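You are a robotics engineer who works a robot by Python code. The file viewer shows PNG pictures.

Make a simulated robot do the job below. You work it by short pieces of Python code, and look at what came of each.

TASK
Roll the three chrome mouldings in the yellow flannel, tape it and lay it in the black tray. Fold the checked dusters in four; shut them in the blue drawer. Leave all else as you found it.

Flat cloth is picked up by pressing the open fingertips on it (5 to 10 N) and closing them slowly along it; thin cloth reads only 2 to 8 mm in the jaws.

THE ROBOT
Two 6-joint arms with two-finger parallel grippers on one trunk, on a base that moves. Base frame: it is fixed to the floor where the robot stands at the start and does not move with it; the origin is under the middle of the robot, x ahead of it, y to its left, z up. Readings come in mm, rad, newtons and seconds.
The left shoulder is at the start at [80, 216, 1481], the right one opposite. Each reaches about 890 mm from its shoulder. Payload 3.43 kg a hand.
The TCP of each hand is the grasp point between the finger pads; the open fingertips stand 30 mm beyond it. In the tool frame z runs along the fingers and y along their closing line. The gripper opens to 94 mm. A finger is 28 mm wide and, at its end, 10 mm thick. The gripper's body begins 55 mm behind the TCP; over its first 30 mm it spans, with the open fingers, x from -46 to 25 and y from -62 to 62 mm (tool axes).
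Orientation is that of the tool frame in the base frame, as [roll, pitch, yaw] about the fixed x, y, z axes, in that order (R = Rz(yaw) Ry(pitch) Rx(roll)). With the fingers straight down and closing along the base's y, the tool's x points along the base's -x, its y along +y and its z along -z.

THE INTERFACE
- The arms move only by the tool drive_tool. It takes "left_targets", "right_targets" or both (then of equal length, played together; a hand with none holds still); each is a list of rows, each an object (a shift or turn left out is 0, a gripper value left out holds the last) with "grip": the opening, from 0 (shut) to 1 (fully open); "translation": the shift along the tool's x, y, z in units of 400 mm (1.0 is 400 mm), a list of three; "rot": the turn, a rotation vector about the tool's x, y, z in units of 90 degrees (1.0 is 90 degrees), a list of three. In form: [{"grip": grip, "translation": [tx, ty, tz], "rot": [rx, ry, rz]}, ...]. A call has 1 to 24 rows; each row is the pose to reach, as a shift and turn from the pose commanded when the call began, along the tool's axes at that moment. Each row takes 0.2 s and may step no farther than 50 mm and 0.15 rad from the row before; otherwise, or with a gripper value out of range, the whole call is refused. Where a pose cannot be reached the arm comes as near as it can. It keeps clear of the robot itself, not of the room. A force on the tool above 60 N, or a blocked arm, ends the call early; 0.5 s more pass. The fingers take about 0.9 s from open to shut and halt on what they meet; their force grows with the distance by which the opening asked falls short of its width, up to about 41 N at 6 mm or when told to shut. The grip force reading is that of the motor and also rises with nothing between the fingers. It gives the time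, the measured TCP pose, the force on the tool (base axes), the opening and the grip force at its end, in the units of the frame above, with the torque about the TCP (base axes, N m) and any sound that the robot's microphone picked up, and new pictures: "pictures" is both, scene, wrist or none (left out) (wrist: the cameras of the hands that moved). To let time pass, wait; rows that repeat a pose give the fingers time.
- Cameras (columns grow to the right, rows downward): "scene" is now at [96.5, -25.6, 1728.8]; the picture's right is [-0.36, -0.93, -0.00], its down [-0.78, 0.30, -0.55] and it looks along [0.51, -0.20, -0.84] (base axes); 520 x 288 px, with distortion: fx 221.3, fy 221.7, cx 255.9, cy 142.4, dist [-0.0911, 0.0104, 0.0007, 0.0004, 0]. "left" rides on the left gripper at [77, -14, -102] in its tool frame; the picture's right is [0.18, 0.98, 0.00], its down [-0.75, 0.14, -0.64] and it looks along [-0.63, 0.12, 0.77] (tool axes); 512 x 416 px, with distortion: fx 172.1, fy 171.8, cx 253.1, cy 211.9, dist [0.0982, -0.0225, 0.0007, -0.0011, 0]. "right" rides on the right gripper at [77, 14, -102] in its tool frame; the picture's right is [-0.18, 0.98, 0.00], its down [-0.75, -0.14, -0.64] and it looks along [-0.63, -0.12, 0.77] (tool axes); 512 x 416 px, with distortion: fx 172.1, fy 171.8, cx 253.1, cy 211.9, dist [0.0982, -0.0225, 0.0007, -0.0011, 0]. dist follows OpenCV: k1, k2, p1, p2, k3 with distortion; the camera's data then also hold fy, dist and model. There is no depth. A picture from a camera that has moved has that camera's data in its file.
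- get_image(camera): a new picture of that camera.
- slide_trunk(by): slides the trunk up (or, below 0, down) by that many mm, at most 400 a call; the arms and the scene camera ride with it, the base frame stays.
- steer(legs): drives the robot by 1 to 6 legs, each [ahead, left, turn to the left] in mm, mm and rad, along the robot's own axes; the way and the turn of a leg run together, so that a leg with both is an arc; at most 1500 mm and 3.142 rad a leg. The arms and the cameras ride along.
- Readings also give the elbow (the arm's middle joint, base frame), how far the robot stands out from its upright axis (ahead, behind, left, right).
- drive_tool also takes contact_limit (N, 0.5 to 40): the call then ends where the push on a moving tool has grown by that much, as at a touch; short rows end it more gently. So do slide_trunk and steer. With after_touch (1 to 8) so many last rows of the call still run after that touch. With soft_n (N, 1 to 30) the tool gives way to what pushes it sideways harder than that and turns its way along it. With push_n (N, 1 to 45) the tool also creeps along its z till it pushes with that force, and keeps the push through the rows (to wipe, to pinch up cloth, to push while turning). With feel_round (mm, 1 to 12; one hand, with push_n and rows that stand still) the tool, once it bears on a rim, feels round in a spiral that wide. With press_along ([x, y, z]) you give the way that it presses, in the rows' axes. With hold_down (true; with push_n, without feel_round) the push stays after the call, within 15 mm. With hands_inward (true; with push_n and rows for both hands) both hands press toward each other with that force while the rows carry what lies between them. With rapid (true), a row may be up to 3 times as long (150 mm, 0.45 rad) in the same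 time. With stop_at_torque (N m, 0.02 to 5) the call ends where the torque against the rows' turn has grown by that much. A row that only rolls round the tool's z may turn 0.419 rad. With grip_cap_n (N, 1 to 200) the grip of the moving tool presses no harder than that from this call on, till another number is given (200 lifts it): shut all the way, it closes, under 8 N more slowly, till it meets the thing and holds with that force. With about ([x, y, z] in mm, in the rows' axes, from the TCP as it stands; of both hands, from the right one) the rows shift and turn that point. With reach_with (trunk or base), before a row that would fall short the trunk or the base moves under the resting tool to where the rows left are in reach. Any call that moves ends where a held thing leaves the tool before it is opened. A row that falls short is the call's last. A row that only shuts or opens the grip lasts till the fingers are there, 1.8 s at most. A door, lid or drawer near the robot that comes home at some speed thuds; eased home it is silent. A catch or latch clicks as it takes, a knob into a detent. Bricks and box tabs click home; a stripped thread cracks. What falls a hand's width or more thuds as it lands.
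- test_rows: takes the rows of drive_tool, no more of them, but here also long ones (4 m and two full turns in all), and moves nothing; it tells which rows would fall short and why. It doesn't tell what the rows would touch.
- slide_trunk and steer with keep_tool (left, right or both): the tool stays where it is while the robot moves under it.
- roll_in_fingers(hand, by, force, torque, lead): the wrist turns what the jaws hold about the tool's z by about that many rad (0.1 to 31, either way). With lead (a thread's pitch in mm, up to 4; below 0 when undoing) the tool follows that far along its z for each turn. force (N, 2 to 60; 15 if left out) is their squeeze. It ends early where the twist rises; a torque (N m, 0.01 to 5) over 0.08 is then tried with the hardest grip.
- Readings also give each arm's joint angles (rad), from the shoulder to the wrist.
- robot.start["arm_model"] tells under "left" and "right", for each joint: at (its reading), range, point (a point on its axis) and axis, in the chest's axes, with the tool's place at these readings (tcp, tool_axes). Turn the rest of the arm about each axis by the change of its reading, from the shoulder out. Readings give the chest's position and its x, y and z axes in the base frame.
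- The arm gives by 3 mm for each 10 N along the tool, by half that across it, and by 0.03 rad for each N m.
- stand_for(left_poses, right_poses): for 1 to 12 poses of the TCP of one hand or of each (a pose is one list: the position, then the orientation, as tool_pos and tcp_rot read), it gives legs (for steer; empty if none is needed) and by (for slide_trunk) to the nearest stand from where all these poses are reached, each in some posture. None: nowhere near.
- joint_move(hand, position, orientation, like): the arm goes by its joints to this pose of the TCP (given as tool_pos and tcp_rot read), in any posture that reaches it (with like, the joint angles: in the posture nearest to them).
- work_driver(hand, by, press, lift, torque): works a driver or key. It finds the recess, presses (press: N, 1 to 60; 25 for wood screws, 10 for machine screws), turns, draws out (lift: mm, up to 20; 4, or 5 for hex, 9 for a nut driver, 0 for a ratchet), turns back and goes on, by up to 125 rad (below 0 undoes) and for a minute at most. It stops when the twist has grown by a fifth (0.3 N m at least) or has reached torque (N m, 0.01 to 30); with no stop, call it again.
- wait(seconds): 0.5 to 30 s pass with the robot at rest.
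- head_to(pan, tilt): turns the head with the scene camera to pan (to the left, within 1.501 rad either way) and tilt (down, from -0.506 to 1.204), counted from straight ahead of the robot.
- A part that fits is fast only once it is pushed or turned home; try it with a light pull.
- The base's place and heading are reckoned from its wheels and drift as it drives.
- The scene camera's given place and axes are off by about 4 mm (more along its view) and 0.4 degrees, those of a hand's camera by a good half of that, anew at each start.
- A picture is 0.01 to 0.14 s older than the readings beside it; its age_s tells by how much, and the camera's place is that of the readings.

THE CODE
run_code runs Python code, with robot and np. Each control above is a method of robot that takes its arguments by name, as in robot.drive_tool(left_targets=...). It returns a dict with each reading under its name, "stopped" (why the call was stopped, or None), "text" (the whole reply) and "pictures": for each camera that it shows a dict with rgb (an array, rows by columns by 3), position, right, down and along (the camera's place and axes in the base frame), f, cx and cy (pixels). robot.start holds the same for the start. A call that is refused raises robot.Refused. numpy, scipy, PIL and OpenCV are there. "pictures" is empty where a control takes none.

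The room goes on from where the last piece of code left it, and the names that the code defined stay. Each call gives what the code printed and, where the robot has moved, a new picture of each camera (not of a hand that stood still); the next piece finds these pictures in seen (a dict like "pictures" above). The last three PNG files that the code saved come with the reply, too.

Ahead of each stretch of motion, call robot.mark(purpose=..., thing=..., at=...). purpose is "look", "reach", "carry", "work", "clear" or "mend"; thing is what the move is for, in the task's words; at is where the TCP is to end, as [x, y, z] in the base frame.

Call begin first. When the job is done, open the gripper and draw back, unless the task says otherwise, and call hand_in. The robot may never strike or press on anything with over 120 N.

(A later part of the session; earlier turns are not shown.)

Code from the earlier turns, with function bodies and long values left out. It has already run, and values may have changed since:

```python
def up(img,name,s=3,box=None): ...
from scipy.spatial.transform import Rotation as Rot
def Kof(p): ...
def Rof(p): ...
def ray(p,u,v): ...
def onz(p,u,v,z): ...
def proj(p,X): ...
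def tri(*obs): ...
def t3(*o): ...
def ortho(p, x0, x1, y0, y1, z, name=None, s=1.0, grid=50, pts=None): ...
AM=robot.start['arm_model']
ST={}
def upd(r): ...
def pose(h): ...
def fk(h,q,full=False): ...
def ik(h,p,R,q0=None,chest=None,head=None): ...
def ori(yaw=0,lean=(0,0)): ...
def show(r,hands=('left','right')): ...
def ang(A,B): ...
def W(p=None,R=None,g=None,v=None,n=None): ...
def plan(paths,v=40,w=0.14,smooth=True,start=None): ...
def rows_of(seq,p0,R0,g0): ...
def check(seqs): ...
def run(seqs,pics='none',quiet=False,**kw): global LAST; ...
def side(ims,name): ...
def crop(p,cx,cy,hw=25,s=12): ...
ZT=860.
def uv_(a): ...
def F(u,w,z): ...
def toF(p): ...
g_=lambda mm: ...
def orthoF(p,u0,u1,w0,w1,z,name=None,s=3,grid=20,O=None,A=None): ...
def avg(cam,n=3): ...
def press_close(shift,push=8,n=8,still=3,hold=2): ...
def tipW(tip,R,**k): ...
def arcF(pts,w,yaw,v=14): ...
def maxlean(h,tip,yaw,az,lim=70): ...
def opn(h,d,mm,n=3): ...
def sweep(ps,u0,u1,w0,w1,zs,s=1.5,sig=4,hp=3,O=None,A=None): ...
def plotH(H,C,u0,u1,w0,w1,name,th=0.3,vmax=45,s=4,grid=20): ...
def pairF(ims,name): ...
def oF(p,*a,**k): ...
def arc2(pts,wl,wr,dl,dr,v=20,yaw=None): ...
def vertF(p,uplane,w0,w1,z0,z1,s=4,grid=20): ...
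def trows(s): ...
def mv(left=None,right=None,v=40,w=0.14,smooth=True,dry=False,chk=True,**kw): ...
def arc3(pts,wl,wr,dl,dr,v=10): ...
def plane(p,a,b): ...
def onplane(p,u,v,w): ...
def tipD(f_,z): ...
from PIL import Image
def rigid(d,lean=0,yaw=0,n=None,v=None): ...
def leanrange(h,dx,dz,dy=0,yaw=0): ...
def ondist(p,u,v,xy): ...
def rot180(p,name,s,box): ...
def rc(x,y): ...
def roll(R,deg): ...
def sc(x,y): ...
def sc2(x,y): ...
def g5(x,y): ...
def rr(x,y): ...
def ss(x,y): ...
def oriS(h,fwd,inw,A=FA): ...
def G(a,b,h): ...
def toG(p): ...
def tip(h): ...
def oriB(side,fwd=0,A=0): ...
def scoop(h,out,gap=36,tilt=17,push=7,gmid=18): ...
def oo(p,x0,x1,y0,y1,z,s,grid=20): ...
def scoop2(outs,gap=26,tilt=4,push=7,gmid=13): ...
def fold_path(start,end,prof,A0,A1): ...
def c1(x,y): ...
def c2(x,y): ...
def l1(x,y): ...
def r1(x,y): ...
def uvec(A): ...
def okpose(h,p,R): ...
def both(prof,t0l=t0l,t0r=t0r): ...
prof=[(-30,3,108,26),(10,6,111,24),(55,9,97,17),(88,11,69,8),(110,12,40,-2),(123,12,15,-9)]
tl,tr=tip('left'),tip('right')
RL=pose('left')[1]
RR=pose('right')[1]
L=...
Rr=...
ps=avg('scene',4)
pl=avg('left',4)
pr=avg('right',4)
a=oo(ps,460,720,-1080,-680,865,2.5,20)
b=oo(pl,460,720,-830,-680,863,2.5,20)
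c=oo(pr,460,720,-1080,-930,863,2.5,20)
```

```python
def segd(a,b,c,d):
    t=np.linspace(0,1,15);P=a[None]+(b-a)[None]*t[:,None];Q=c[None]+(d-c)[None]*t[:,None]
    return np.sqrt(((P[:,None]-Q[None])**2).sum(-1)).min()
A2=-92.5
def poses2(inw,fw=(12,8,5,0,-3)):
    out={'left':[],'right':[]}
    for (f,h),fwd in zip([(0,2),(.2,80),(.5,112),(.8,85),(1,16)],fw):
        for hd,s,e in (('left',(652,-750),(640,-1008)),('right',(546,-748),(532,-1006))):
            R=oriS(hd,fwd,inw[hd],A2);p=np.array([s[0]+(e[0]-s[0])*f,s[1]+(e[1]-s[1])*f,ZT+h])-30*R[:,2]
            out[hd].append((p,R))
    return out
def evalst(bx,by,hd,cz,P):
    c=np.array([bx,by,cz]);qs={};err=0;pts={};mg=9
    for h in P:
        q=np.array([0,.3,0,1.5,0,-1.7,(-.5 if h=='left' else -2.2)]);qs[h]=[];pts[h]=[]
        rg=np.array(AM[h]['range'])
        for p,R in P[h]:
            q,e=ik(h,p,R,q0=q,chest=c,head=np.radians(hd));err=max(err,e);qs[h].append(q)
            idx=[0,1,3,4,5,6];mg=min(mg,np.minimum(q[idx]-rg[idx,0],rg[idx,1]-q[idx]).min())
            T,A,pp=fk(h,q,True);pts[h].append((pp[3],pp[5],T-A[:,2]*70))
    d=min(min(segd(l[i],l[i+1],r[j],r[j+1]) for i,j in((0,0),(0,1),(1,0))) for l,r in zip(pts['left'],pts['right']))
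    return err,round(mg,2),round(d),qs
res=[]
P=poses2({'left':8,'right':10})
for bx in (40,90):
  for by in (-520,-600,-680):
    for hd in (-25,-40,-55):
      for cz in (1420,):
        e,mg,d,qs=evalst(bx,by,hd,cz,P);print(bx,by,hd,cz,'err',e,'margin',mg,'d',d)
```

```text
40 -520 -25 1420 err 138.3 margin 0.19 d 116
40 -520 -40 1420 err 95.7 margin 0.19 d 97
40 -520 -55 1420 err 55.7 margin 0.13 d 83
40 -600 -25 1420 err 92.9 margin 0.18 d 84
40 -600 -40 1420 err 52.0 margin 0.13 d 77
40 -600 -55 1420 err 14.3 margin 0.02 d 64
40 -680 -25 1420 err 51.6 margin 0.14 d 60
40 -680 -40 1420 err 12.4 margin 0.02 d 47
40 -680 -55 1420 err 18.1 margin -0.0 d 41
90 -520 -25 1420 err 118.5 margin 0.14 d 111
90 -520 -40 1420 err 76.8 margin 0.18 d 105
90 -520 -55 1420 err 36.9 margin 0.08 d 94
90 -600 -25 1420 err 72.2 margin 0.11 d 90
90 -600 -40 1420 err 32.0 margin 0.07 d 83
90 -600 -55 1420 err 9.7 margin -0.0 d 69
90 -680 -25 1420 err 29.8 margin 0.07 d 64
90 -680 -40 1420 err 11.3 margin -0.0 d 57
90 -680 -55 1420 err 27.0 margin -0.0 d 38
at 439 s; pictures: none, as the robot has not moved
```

```python
def camfrom(h,p,R,tmpl):
    q=dict(tmpl);p0,R0=pose(h)
    for k in ('right','down','along'): q[k]=R@R0.T@np.array(tmpl[k])
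    q['position']=np.array(p)+R@R0.T@(np.array(tmpl['position'])-p0);return q
cl=camfrom('left',[377.4,-668.5,971.1],oriS('left',8,4,-40),pl);cr=camfrom('right',[480.3,-983.2,977.7],oriS('right',16,8,-6),pr)
print(cl['position'])
def plane(c,a,b):
    o,d1=ray(c,a[0]/3,a[1]/3);o,d2=ray(c,b[0]/3,b[1]/3);n=np.cross(d1,d2);return o,n/np.linalg.norm(n)
B=np.array([37.8,-816.4,0]);Rb=Rot.from_euler('z',-0.039).as_matrix()
Ls={'L1':((380,410),(0,925)),'L2':((555,455),(45,1248)),'L3':((595,510),(558,688))}
Rs={'R1':((1412,503),(1536,575)),'R2':((1365,563),(1536,710))}
for kl,l in Ls.items():
  for kr,r in Rs.items():
    o1,n1=plane(cl,*l);o2,n2=plane(cr,*r);s=''
    for z in (250,500,700,830,1100):
        X=np.linalg.solve(np.array([n1,n2,[0,0,1]]),[n1@o1,n2@o2,z]);s+=str((Rb.T@(X-B)).round(0))
    print(kl,kr,s)
for z in (200,250,300): print(z,(Rb.T@(np.array(onz(cl,380/3,410/3,z))-B)).round(0),(Rb.T@(np.array(onz(cl,490/3,470/3,z))-B)).round(0))
```

```text
[ 410.69181861 -584.09166118 1064.17047623]
L1 R1 [ 84. 219. 250.][ 30. 194. 500.][-13. 173. 700.][-41. 159. 830.][ -99.  131. 1100.]
L1 R2 [124. 229. 250.][ 88. 208. 500.][ 59. 191. 700.][ 40. 179. 830.][   2.  156. 1100.]
L2 R1 [240. 102. 250.][158.  97. 500.][ 92.  94. 700.][ 50.  91. 830.][ -39.   86. 1100.]
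L2 R2 [248. 105. 250.][187. 109. 500.][138. 112. 700.][106. 114. 830.][  39.  119. 1100.]
L3 R1 [228. 111. 250.][184.  78. 500.][148.  52. 700.][125.  34. 830.][ 7.8e+01 -1.0e+00  1.1e+03]
L3 R2 [235. 118. 250.][202.  94. 500.][175.  75. 700.][158.  62. 830.][ 121.   37. 1100.]
200 [-194.  154.  200.] [-137.   15.  200.]
250 [-161.  159.  250.] [-108.   29.  250.]
300 [-129.  165.  300.] [-79.  42. 300.]
at 439 s; pictures: none, as the robot has not moved
```

```python
def poses3(inw,D=290):
    out={'left':[],'right':[]};yf=-883+D
    for y,h,fwd in [(-748,2,12),(-650,70,18),(yf+65,98,20),(yf,112,18),(yf-85,72,5),(yf-124,16,-5)]:
        for hd,x in (('left',652),('right',546)):
            R=oriS(hd,fwd,inw[hd],A2);p=np.array([x,y,ZT+h])-30*R[:,2]
            out[hd].append((p,R))
    return out
P=poses3({'left':6,'right':12})
for bx,by,hd,cz in [(45,-520,-25,1420),(45,-520,-35,1420),(45,-470,-30,1420),(45,-470,-40,1420),(80,-470,-30,1420),(80,-430,-35,1420),(80,-400,-40,1420),(80,-400,-30,1400),(100,-430,-30,1420),(100,-380,-35,1420)]:
    e,mg,d,qs=evalst(bx,by,hd,cz,P);print(bx,by,hd,cz,'err',e,'margin',mg,'d',d,qs['left'][0],qs['right'][2])
```

```text
45 -520 -25 1420 err 0 margin 0.04 d 46 [-0.19  0.75  0.    0.65  0.24 -1.38 -2.61] [-1.    0.63  0.    1.13 -0.41 -1.77  0.49]
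45 -520 -35 1420 err 3.7 margin -0.0 d 40 [-0.    0.57  0.    0.98  0.23 -1.53 -2.59] [-1.13  0.74  0.    0.93 -0.41 -1.67  0.49]
45 -470 -30 1420 err 3.9 margin 0.06 d 55 [-0.17  0.84  0.    0.48  0.24 -1.29 -2.57] [-0.99  0.6   0.    1.19 -0.41 -1.75  0.39]
45 -470 -40 1420 err 0 margin 0.01 d 50 [ 0.03  0.61  0.    0.9   0.23 -1.48 -2.54] [-1.12  0.71  0.    0.99 -0.4  -1.65  0.38]
80 -470 -30 1420 err 0 margin 0.03 d 60 [-0.21  0.67  0.    0.8   0.23 -1.42 -2.49] [-1.02  0.5   0.    1.35 -0.42 -1.82  0.39]
80 -430 -35 1420 err 0 margin 0.05 d 69 [-0.16  0.71  0.    0.73  0.23 -1.38 -2.46] [-1.02  0.5   0.    1.36 -0.41 -1.79  0.31]
80 -400 -40 1420 err 0 margin 0.06 d 74 [-0.11  0.72  0.    0.72  0.23 -1.37 -2.43] [-1.03  0.51  0.    1.33 -0.4  -1.75  0.24]
80 -400 -30 1400 err 116.8 margin -0.0 d 139 [-0.29  1.    0.    0.22  0.24 -1.15 -2.47] [-0.9   0.43  0.    1.53 -0.42 -1.88  0.23]
100 -430 -30 1420 err 0 margin 0.06 d 75 [-0.28  0.74  0.    0.67  0.23 -1.35 -2.44] [-0.97  0.4   0.    1.52 -0.42 -1.86  0.32]
100 -380 -35 1420 err 9.4 margin 0.09 d 88 [-0.25  0.88  0.    0.39  0.24 -1.2  -2.41] [-0.94  0.39  0.    1.53 -0.41 -1.82  0.21]
at 439 s; pictures: none, as the robot has not moved
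```

```python
R0=oriB(-12,0,-2)
def chain(h,pp):
    q=ST[h+'_joint angles'];o=[]
    for t,R in pp:
        q,e=ik(h,np.array(t)-30*R[:,2],R,q0=q);o.append((e,q.tolist()))
    return o
pp=[([603,-748,ZT+30],R0),([603,-748,ZT+6],R0),([602,-775,ZT+55],oriB(5,3,-2)),([600,-830,ZT+98],oriB(35,6,-2)),([598,-880,ZT+110],oriB(65,6,-2)),([596,-930,ZT+98],oriB(78,4,-2)),([594,-975,ZT+62],oriB(70,2,-2)),([592,-1005,ZT+16],oriB(50,0,-2))]
for o in chain('right',pp): print(o)
print(onz(ps,985/3,325/3,0))
Rr=[tipW([625,-880,ZT+70],ori(42),g=g_(33)),tipW([603,-750,ZT+34],R0,g=g_(34))]
L=[tipW([540,-600,ZT+95],oriS('left',12,0,-2)),tipW([420,-520,ZT+100],oriS('left',18,0,-2))]
print(mv(left=L,right=Rr,dry=True))
```

```text
(0.0, [-0.64, 0.8, 0.0, 0.64, -0.17, -1.57, 0.64])
(0.0, [-0.64, 0.86, 0.0, 0.44, -0.17, -1.44, 0.67])
(0.0, [-0.51, 0.53, 0.0, 1.22, 0.05, -1.67, 0.51])
(0.0, [-0.2, 0.34, 0.0, 1.53, 0.58, -1.63, 0.26])
(0.0, [0.08, 0.33, 0.0, 1.29, 1.14, -1.62, -0.09])
(0.0, [0.21, 0.43, 0.0, 0.94, 1.32, -1.73, -0.31])
(0.0, [0.28, 0.48, 0.0, 0.85, 1.16, -1.74, -0.37])
(0.0, [0.26, 0.44, 0.0, 0.99, 0.84, -1.68, -0.28])
[ 1258.47444695 -1531.77647742     0.        ]
every row is in reach
check left 12 rows; bad [] max joint step 0.12 end q [0.43, -0.27, 0.0, 2.35, 0.13, -1.79, -1.94]
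check right 12 rows; bad [] max joint step 0.19 end q [-0.64, 0.79, 0.0, 0.68, -0.17, -1.6, 0.64]
True
at 439 s; pictures: scene
```

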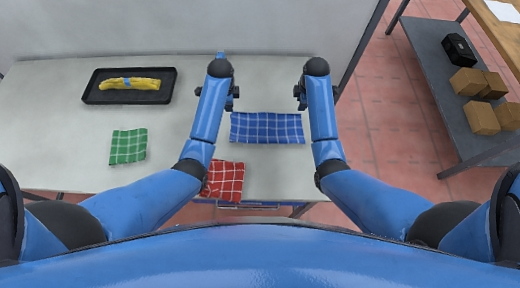

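```python
robot.mark(purpose='reach',thing='blue checked duster',at=Rr[-1]['p'].tolist())
mv(left=L,right=Rr,v=42)
pr=avg('right',5)
a=oo(pr,510,690,-800,-690,863,5,10)
Image.fromarray(a).save('o.png');print(tip('right'))
```

```text
t 442.0 stopped: None
  left [411.4, -519.6, 989.0] [2.827, -0.002, 1.536] F [0.5, 0.3, -0.1] open 30.4 gf 0.0 q [0.43, -0.27, 0.0, 2.36, 0.13, -1.79, -1.94]
  right [604.9, -743.2, 923.0] [-2.929, -0.002, 3.1] F [-1.1, -0.6, 1.8] open 33.0 gf 0.0 q [-0.64, 0.8, 0.0, 0.67, -0.17, -1.6, 0.65]
  >> left joints allow a turn about the tool's z of: [1.047, -4.887] | right joints allow a turn about the tool's z of: [2.269, -3.491]
[ 604.57820231 -749.52193371  893.67544373]
at 442 s; pictures: scene, right, left, _t.png, o.png
```

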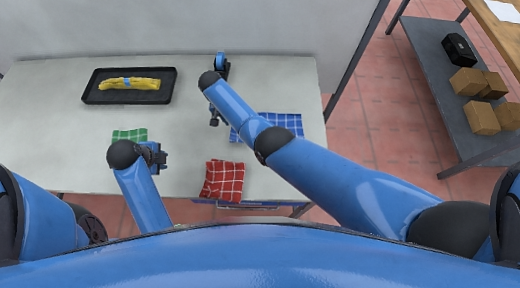

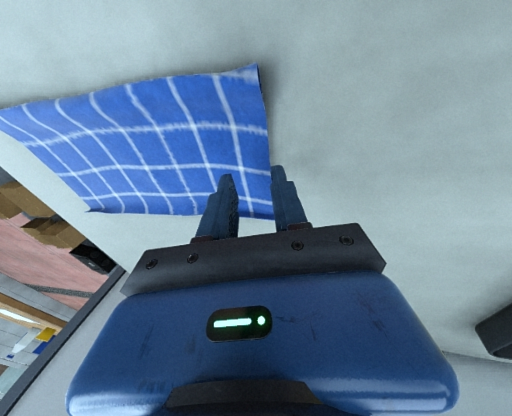

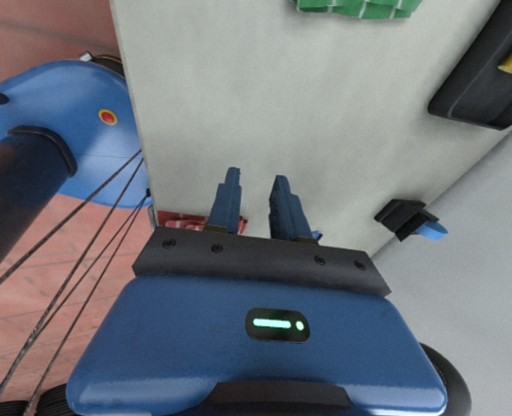

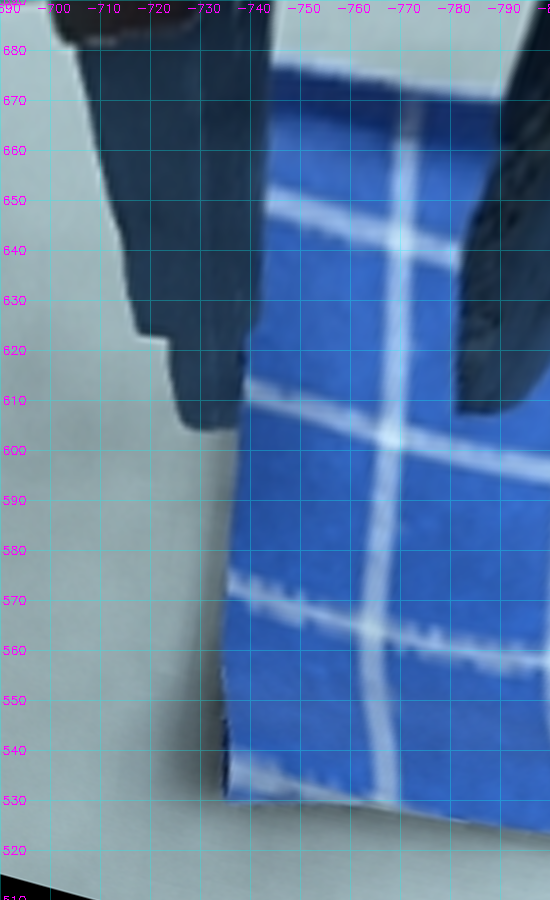

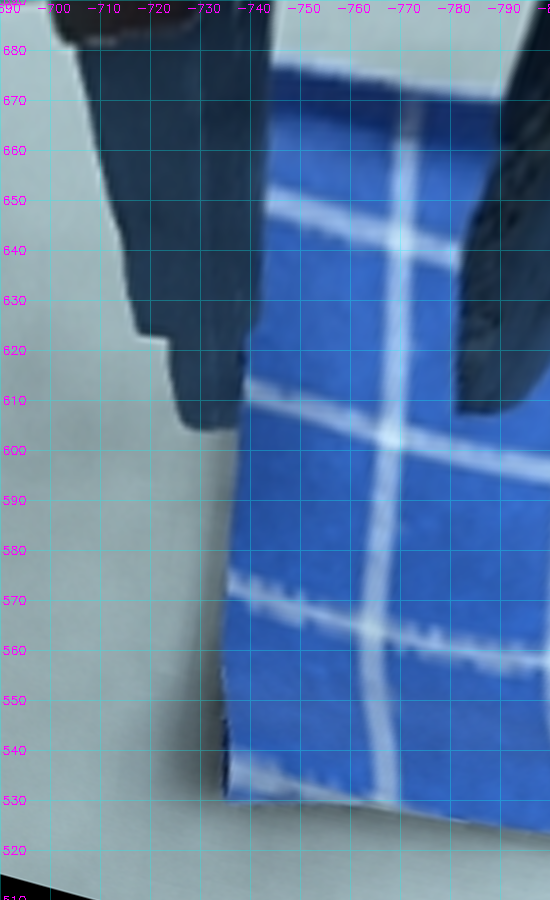

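```python
t=np.array([604,-747.5,ZT+9])
robot.mark(purpose='reach',thing='blue checked duster',at=(t-30*R0[:,2]).tolist())
mv(right=[tipW(t,R0,n=3)],v=14)
scoop('right',uvec(88),gap=33,tilt=12,push=7)
print(tip('right'))
pr=avg('right',5);up(pr['rgb'],'z.png',5,(150,40,360,260))
```

```text
t 443.8 stopped: None
  right [606.2, -741.4, 898.8] [-2.937, 0.004, 3.11] F [-1.4, -0.5, 2.5] open 33.0 gf 0.0 q [-0.64, 0.84, 0.0, 0.5, -0.17, -1.47, 0.66]
  >> right joints allow a turn about the tool's z of: [2.269, -3.665]
t 447.0 stopped: None
  right [605.8, -758.6, 891.9] [-2.936, 0.0, 3.112] F [-2.1, 1.4, 8.5] open 0.3 gf 40.7 q [-0.62, 0.79, 0.0, 0.57, -0.17, -1.49, 0.63]
  >> right joints allow a turn about the tool's z of: [2.269, -3.491]
[ 605.61878858 -764.72173958  862.53179497]
at 447 s; pictures: scene, right, z.png
```

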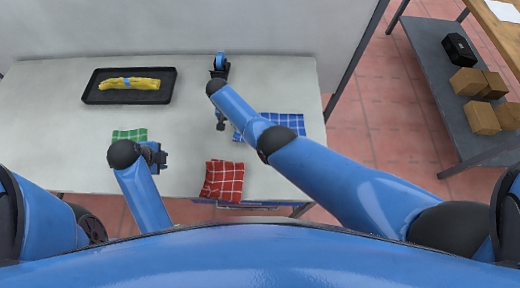

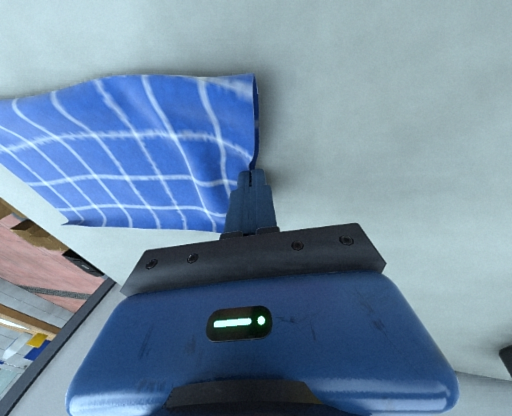

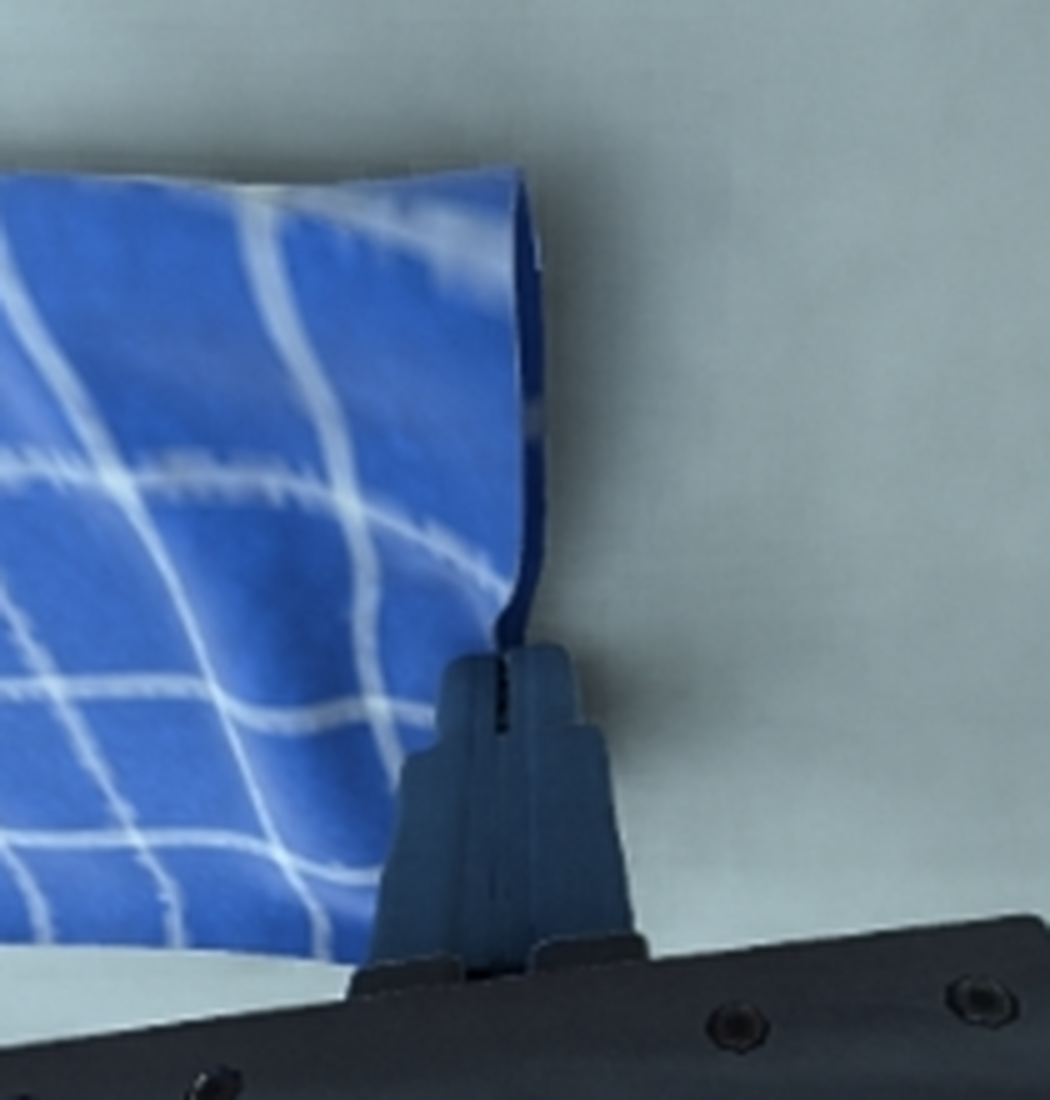

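```python
t=np.array([605,-766,ZT+22])
robot.mark(purpose='work',thing='blue checked duster',at=(t+[0,0,30]).tolist())
mv(right=[tipW(t,oriB(-8,0,-2),n=3)],v=14)
pr=avg('right',5);up(pr['rgb'],'z.png',5,(150,40,360,260))
a=oo(pr,490,700,-1050,-700,863,3,20);Image.fromarray(a).save('o.png')
```

```text
t 447.9 stopped: None
  right [604.3, -763.5, 909.9] [-3.0, 0.0, 3.105] F [-1.3, 0.4, 1.8] open 0.0 gf 41.6 q [-0.59, 0.7, 0.0, 0.82, -0.12, -1.6, 0.59]
  >> right joints allow a turn about the tool's z of: [2.269, -3.491]
at 448 s; pictures: scene, right, z.png, _t.png, o.png
```

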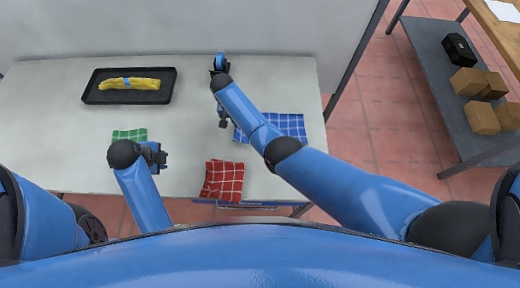

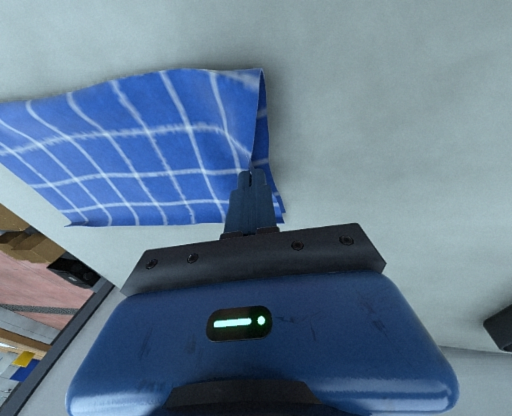

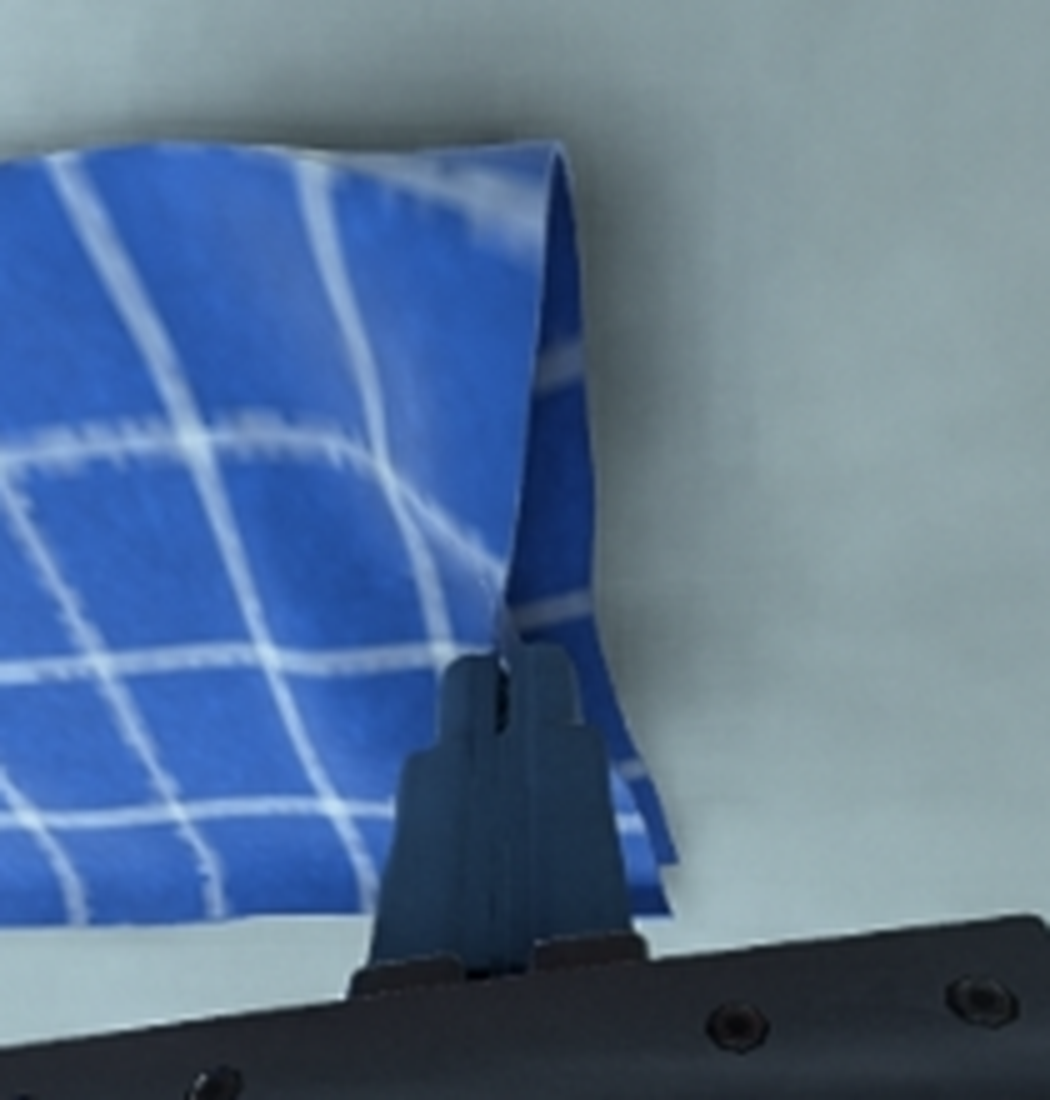

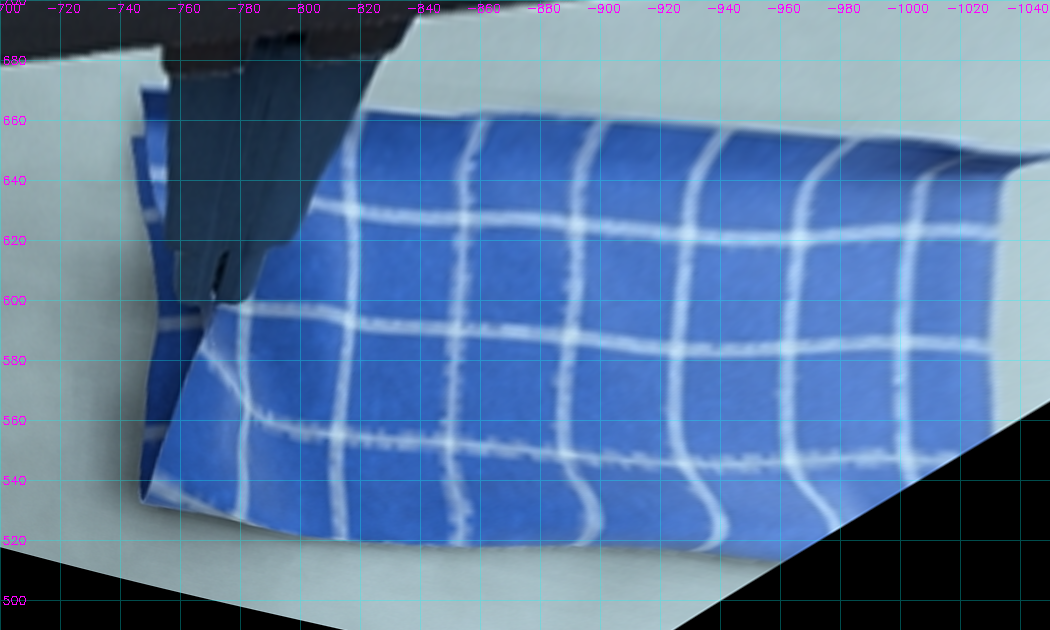

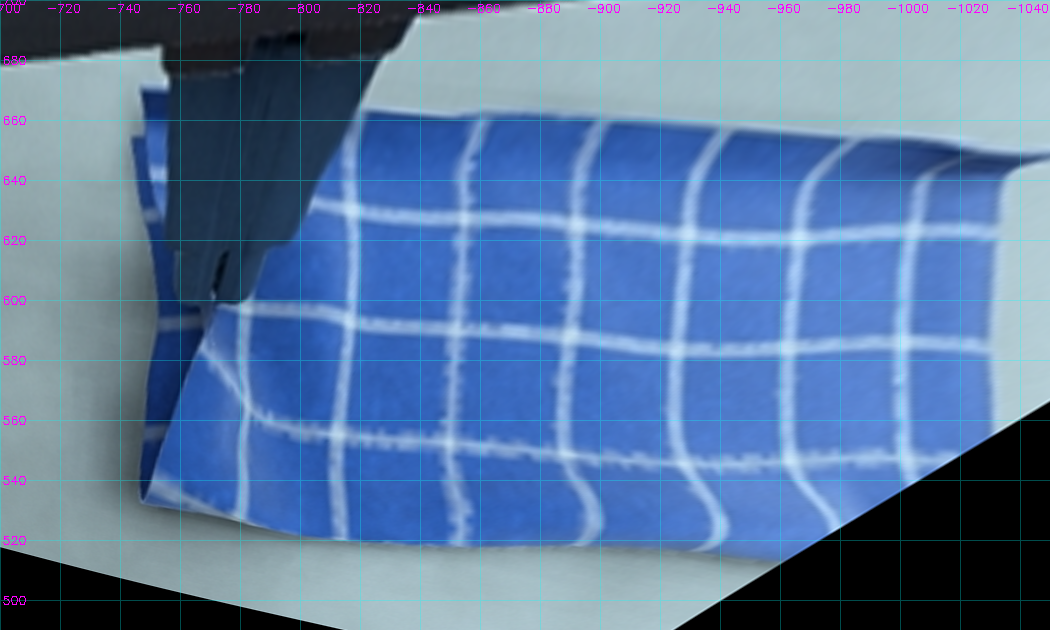

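```python
R1=oriB(-4.5,0,-2)
robot.mark(purpose='mend',thing='blue checked duster',at=[605,-762,ZT+42])
mv(right=[tipW([605,-745,ZT+12],R1,n=3),tipW([605,-762,ZT+12],R1,g=g_(34),n=3),W(n=1)],smooth=False)
pr=avg('right',5);up(pr['rgb'],'z.png',5,(150,40,360,260))
a=oo(pr,510,690,-810,-700,863,5,10);print(tip('right'))
```

```text
t 449.5 stopped: None
  right [605.1, -758.6, 902.3] [-3.061, 0.004, 3.105] F [-2.3, 1.3, 2.6] open 34.2 gf 0.1 q [-0.58, 0.68, 0.0, 0.83, -0.07, -1.55, 0.58]
  >> right joints allow a turn about the tool's z of: [2.443, -3.491]
[ 605.1311726  -761.01792222  872.39761414]
at 450 s; pictures: scene, right, z.png, _t.png
```

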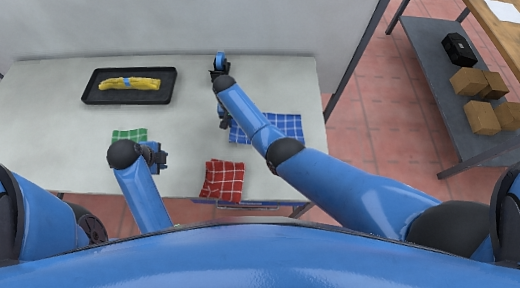

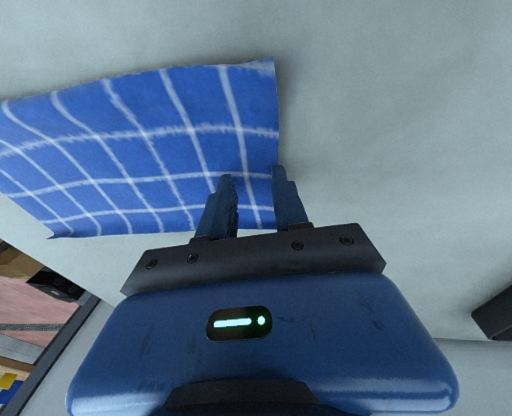

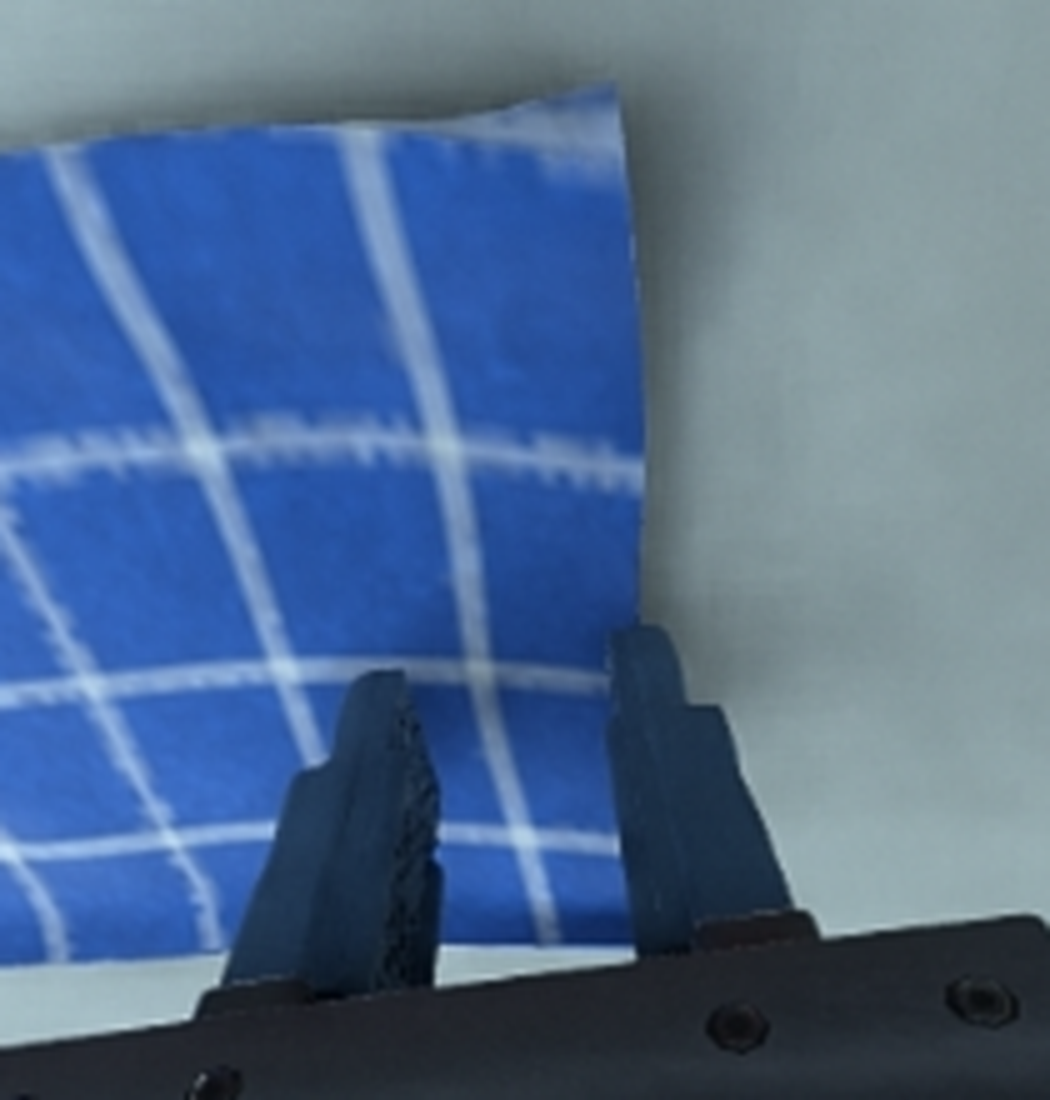

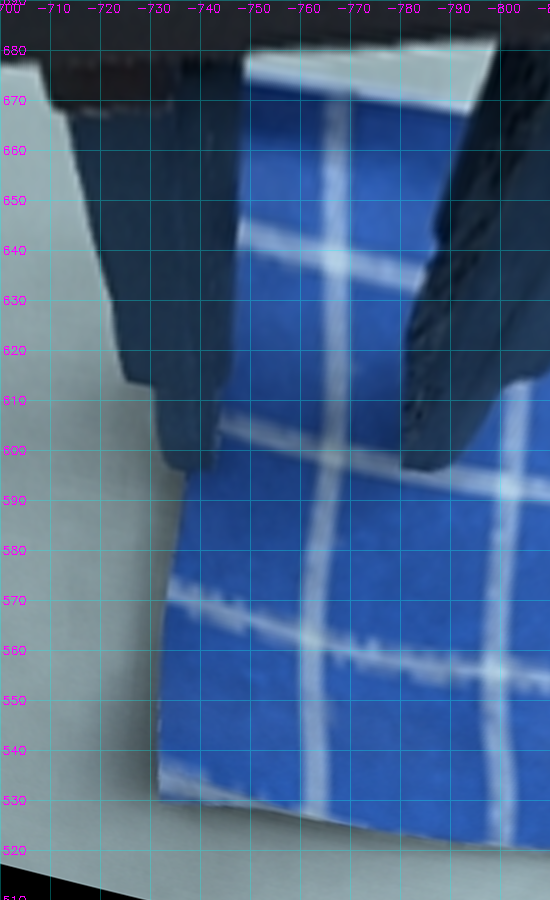

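```python
def scoop3(h,out,Rf,gap,D=3.2,push=7,gs=(26,16,8,0),ns=(3,3,3,3)):
    """Rf(tilt): orientation; the inner finger keeps its place; the tilt grows so that the outer stays on the bench"""
    t=tip(h);path=[W(pose(h)[0],n=3)]
    for g,n in zip(gs,ns):
        ti=min(11,np.degrees(np.arcsin(D/(g+7))))
        path.append(tipW(t-out*(gap-g)/2,Rf(ti),g=g_(g),n=n))
    path.append(W(n=2))
    return run(plan({h:path},smooth=False),push_n=push)
robot.mark(purpose='reach',thing='blue checked duster',at=[604,-750,ZT+35])
mv(right=[tipW([604,-752,ZT+11],oriB(-4.1,0,-2),g=g_(38),n=2),tipW([604,-752.3,ZT+6],oriB(-4.1,0,-2),n=2)],smooth=False)
print(tip('right'))
scoop3('right',uvec(88),lambda t:oriB(-t,0,-2),38)
print(tip('right'))
pr=avg('right',5);up(pr['rgb'],'z.png',5,(150,40,360,260))
```

```text
t 450.8 stopped: None
  right [604.1, -750.1, 895.0] [-3.07, 0.002, 3.105] F [-1.2, -0.4, 3.7] open 38.1 gf 0.1 q [-0.59, 0.7, 0.0, 0.77, -0.06, -1.51, 0.59]
  >> right joints allow a turn about the tool's z of: [2.269, -3.491]
[ 604.08129789 -752.2466982   865.07690963]
t 454.7 stopped: None
  right [604.0, -765.6, 892.8] [-2.955, -0.002, 3.11] F [-0.3, 0.6, 7.8] open 1.9 gf 41.0 q [-0.6, 0.74, 0.0, 0.68, -0.15, -1.52, 0.61]
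  >> right joints allow a turn about the tool's z of: [2.269, -3.491]
[ 603.76527591 -771.1607138   863.32079773]
at 455 s; pictures: scene, right, z.png
```

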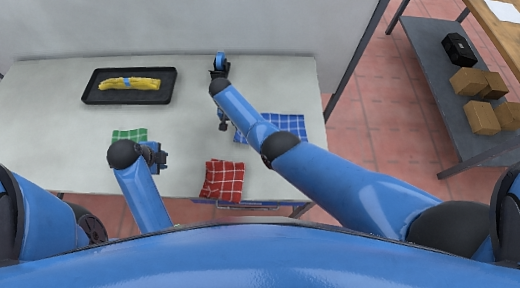

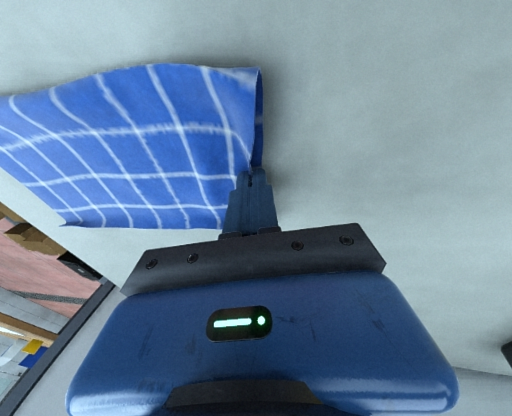

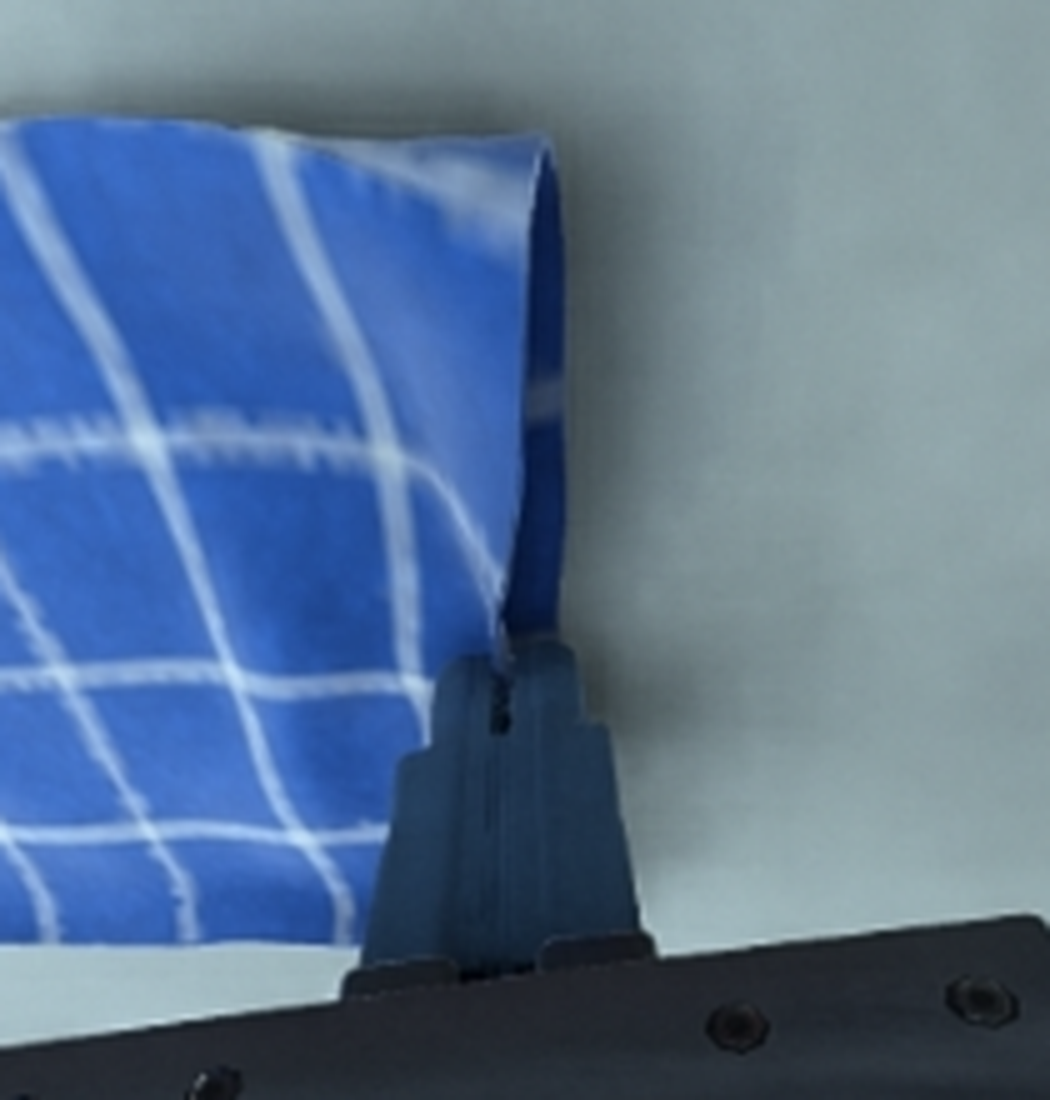

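```python
R1=oriB(-3,0,-2)
robot.mark(purpose='mend',thing='blue checked duster',at=[604,-765,ZT+46])
mv(right=[tipW([604,-786,ZT+16],R1,n=3),tipW([604,-768,ZT+16],R1,g=g_(40),n=3),W(n=1)],smooth=False)
pr=avg('right',5);up(pr['rgb'],'z.png',5,(150,40,360,260))
a=oo(pr,510,690,-850,-710,863,5,10);print(tip('right'))
```

```text
t 456.3 stopped: None
  right [604.3, -766.6, 904.3] [-3.087, 0.002, 3.105] F [-0.9, -1.3, 2.2] open 40.3 gf 0.0 q [-0.56, 0.65, 0.0, 0.9, -0.05, -1.57, 0.56]
  >> right joints allow a turn about the tool's z of: [2.443, -3.491]
[ 604.2999829  -768.23806215  874.34475418]
at 456 s; pictures: scene, right, z.png, _t.png
```

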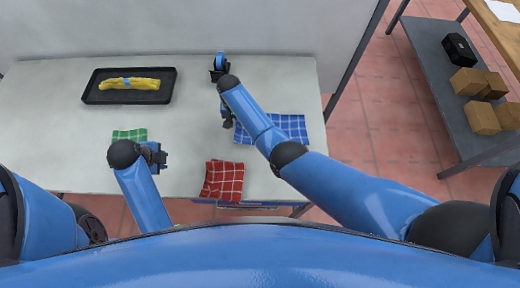

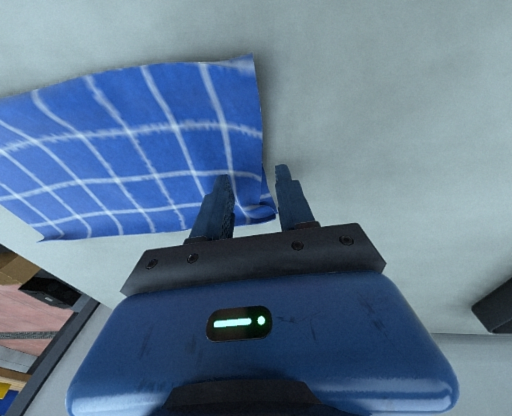

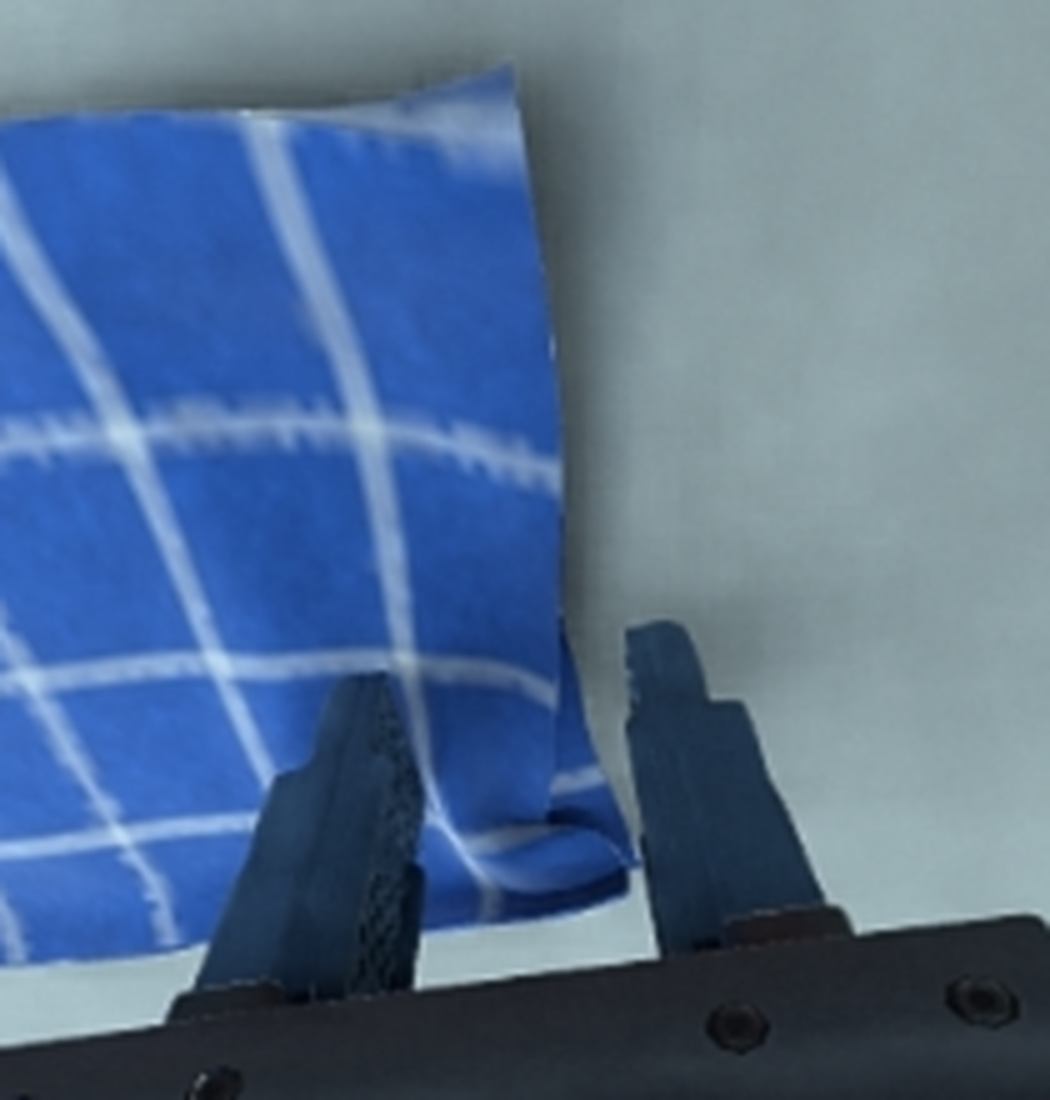

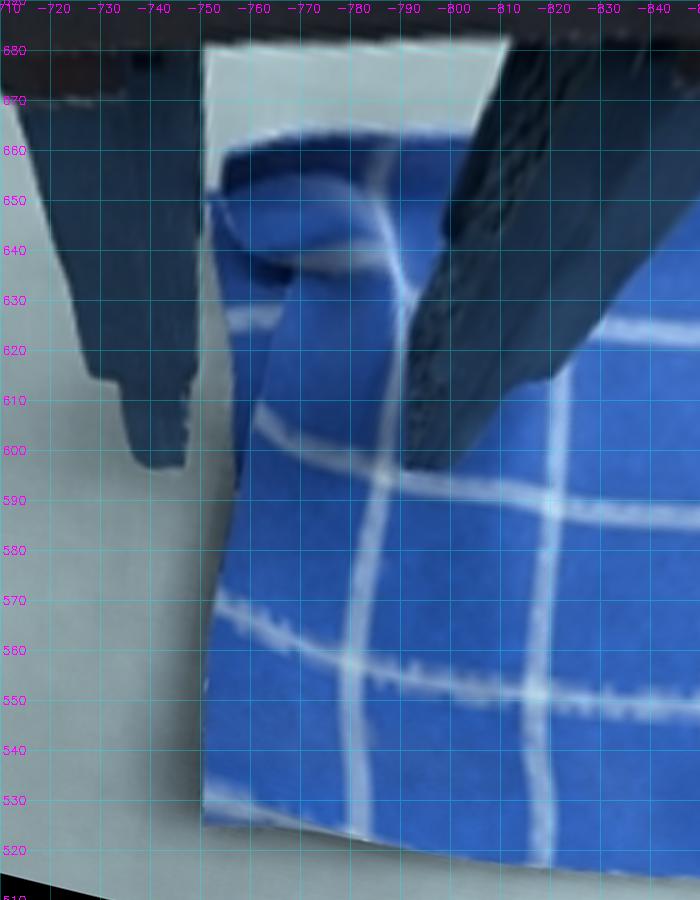

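```python
def scoop3(h,out,Rf,gap,D=1.7,push=9,gs=(30,20,10,0),ns=(3,3,3,3),lag=1):
    """Rf(tilt): orientation; the inner finger keeps its place; the tilt grows so that the outer stays near the bench"""
    t=tip(h);G=[gap]*3
    g0=gap
    for g,n in zip(gs,ns):
        G+=list(np.linspace(g0,g,n+1)[1:]);g0=g
    G+=[0,0,0];seq=[]
    for k,g in enumerate(G):
        gl=max(G[max(0,k-lag)],3);R=Rf(np.degrees(np.arcsin(D/(gl+7))) if gl>10 else np.degrees(np.arcsin(D/17)))
        seq.append((t-out*(gap-gl)/2-30*R[:,2],R,g_(g)))
    return run({h:seq},push_n=push)
robot.mark(purpose='reach',thing='blue checked duster',at=[611,-773,ZT+35])
mv(right=[tipW([611,-772.5,ZT+13],oriB(-2.1,0,-2),n=1),tipW([611,-772.5,ZT+5],oriB(-2.1,0,-2),n=2)],smooth=False)
print(tip('right'))
scoop3('right',uvec(88),lambda t:oriB(-t,0,-2),40)
print(tip('right'))
pr=avg('right',5);up(pr['rgb'],'z.png',5,(150,40,360,260))
```

```text
t 457.4 stopped: None
  right [611.1, -771.4, 894.1] [-3.105, 0.0, 3.105] F [-1.1, -0.3, 4.4] open 40.3 gf 0.1 q [-0.55, 0.66, 0.0, 0.84, -0.03, -1.52, 0.54]
  >> right joints allow a turn about the tool's z of: [2.443, -3.491]
[ 611.05984726 -772.4967999   864.12008309]
t 461.3 stopped: None
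  right [610.6, -787.1, 891.6] [-3.046, 0.002, 3.115] F [-1.5, 2.0, 8.0] open 4.2 gf 24.8 q [-0.54, 0.66, 0.0, 0.83, -0.08, -1.54, 0.52]
  >> right joints allow a turn about the tool's z of: [2.443, -3.491]
[ 610.58356811 -789.96398968  861.73702471]
at 461 s; pictures: scene, right, z.png
```

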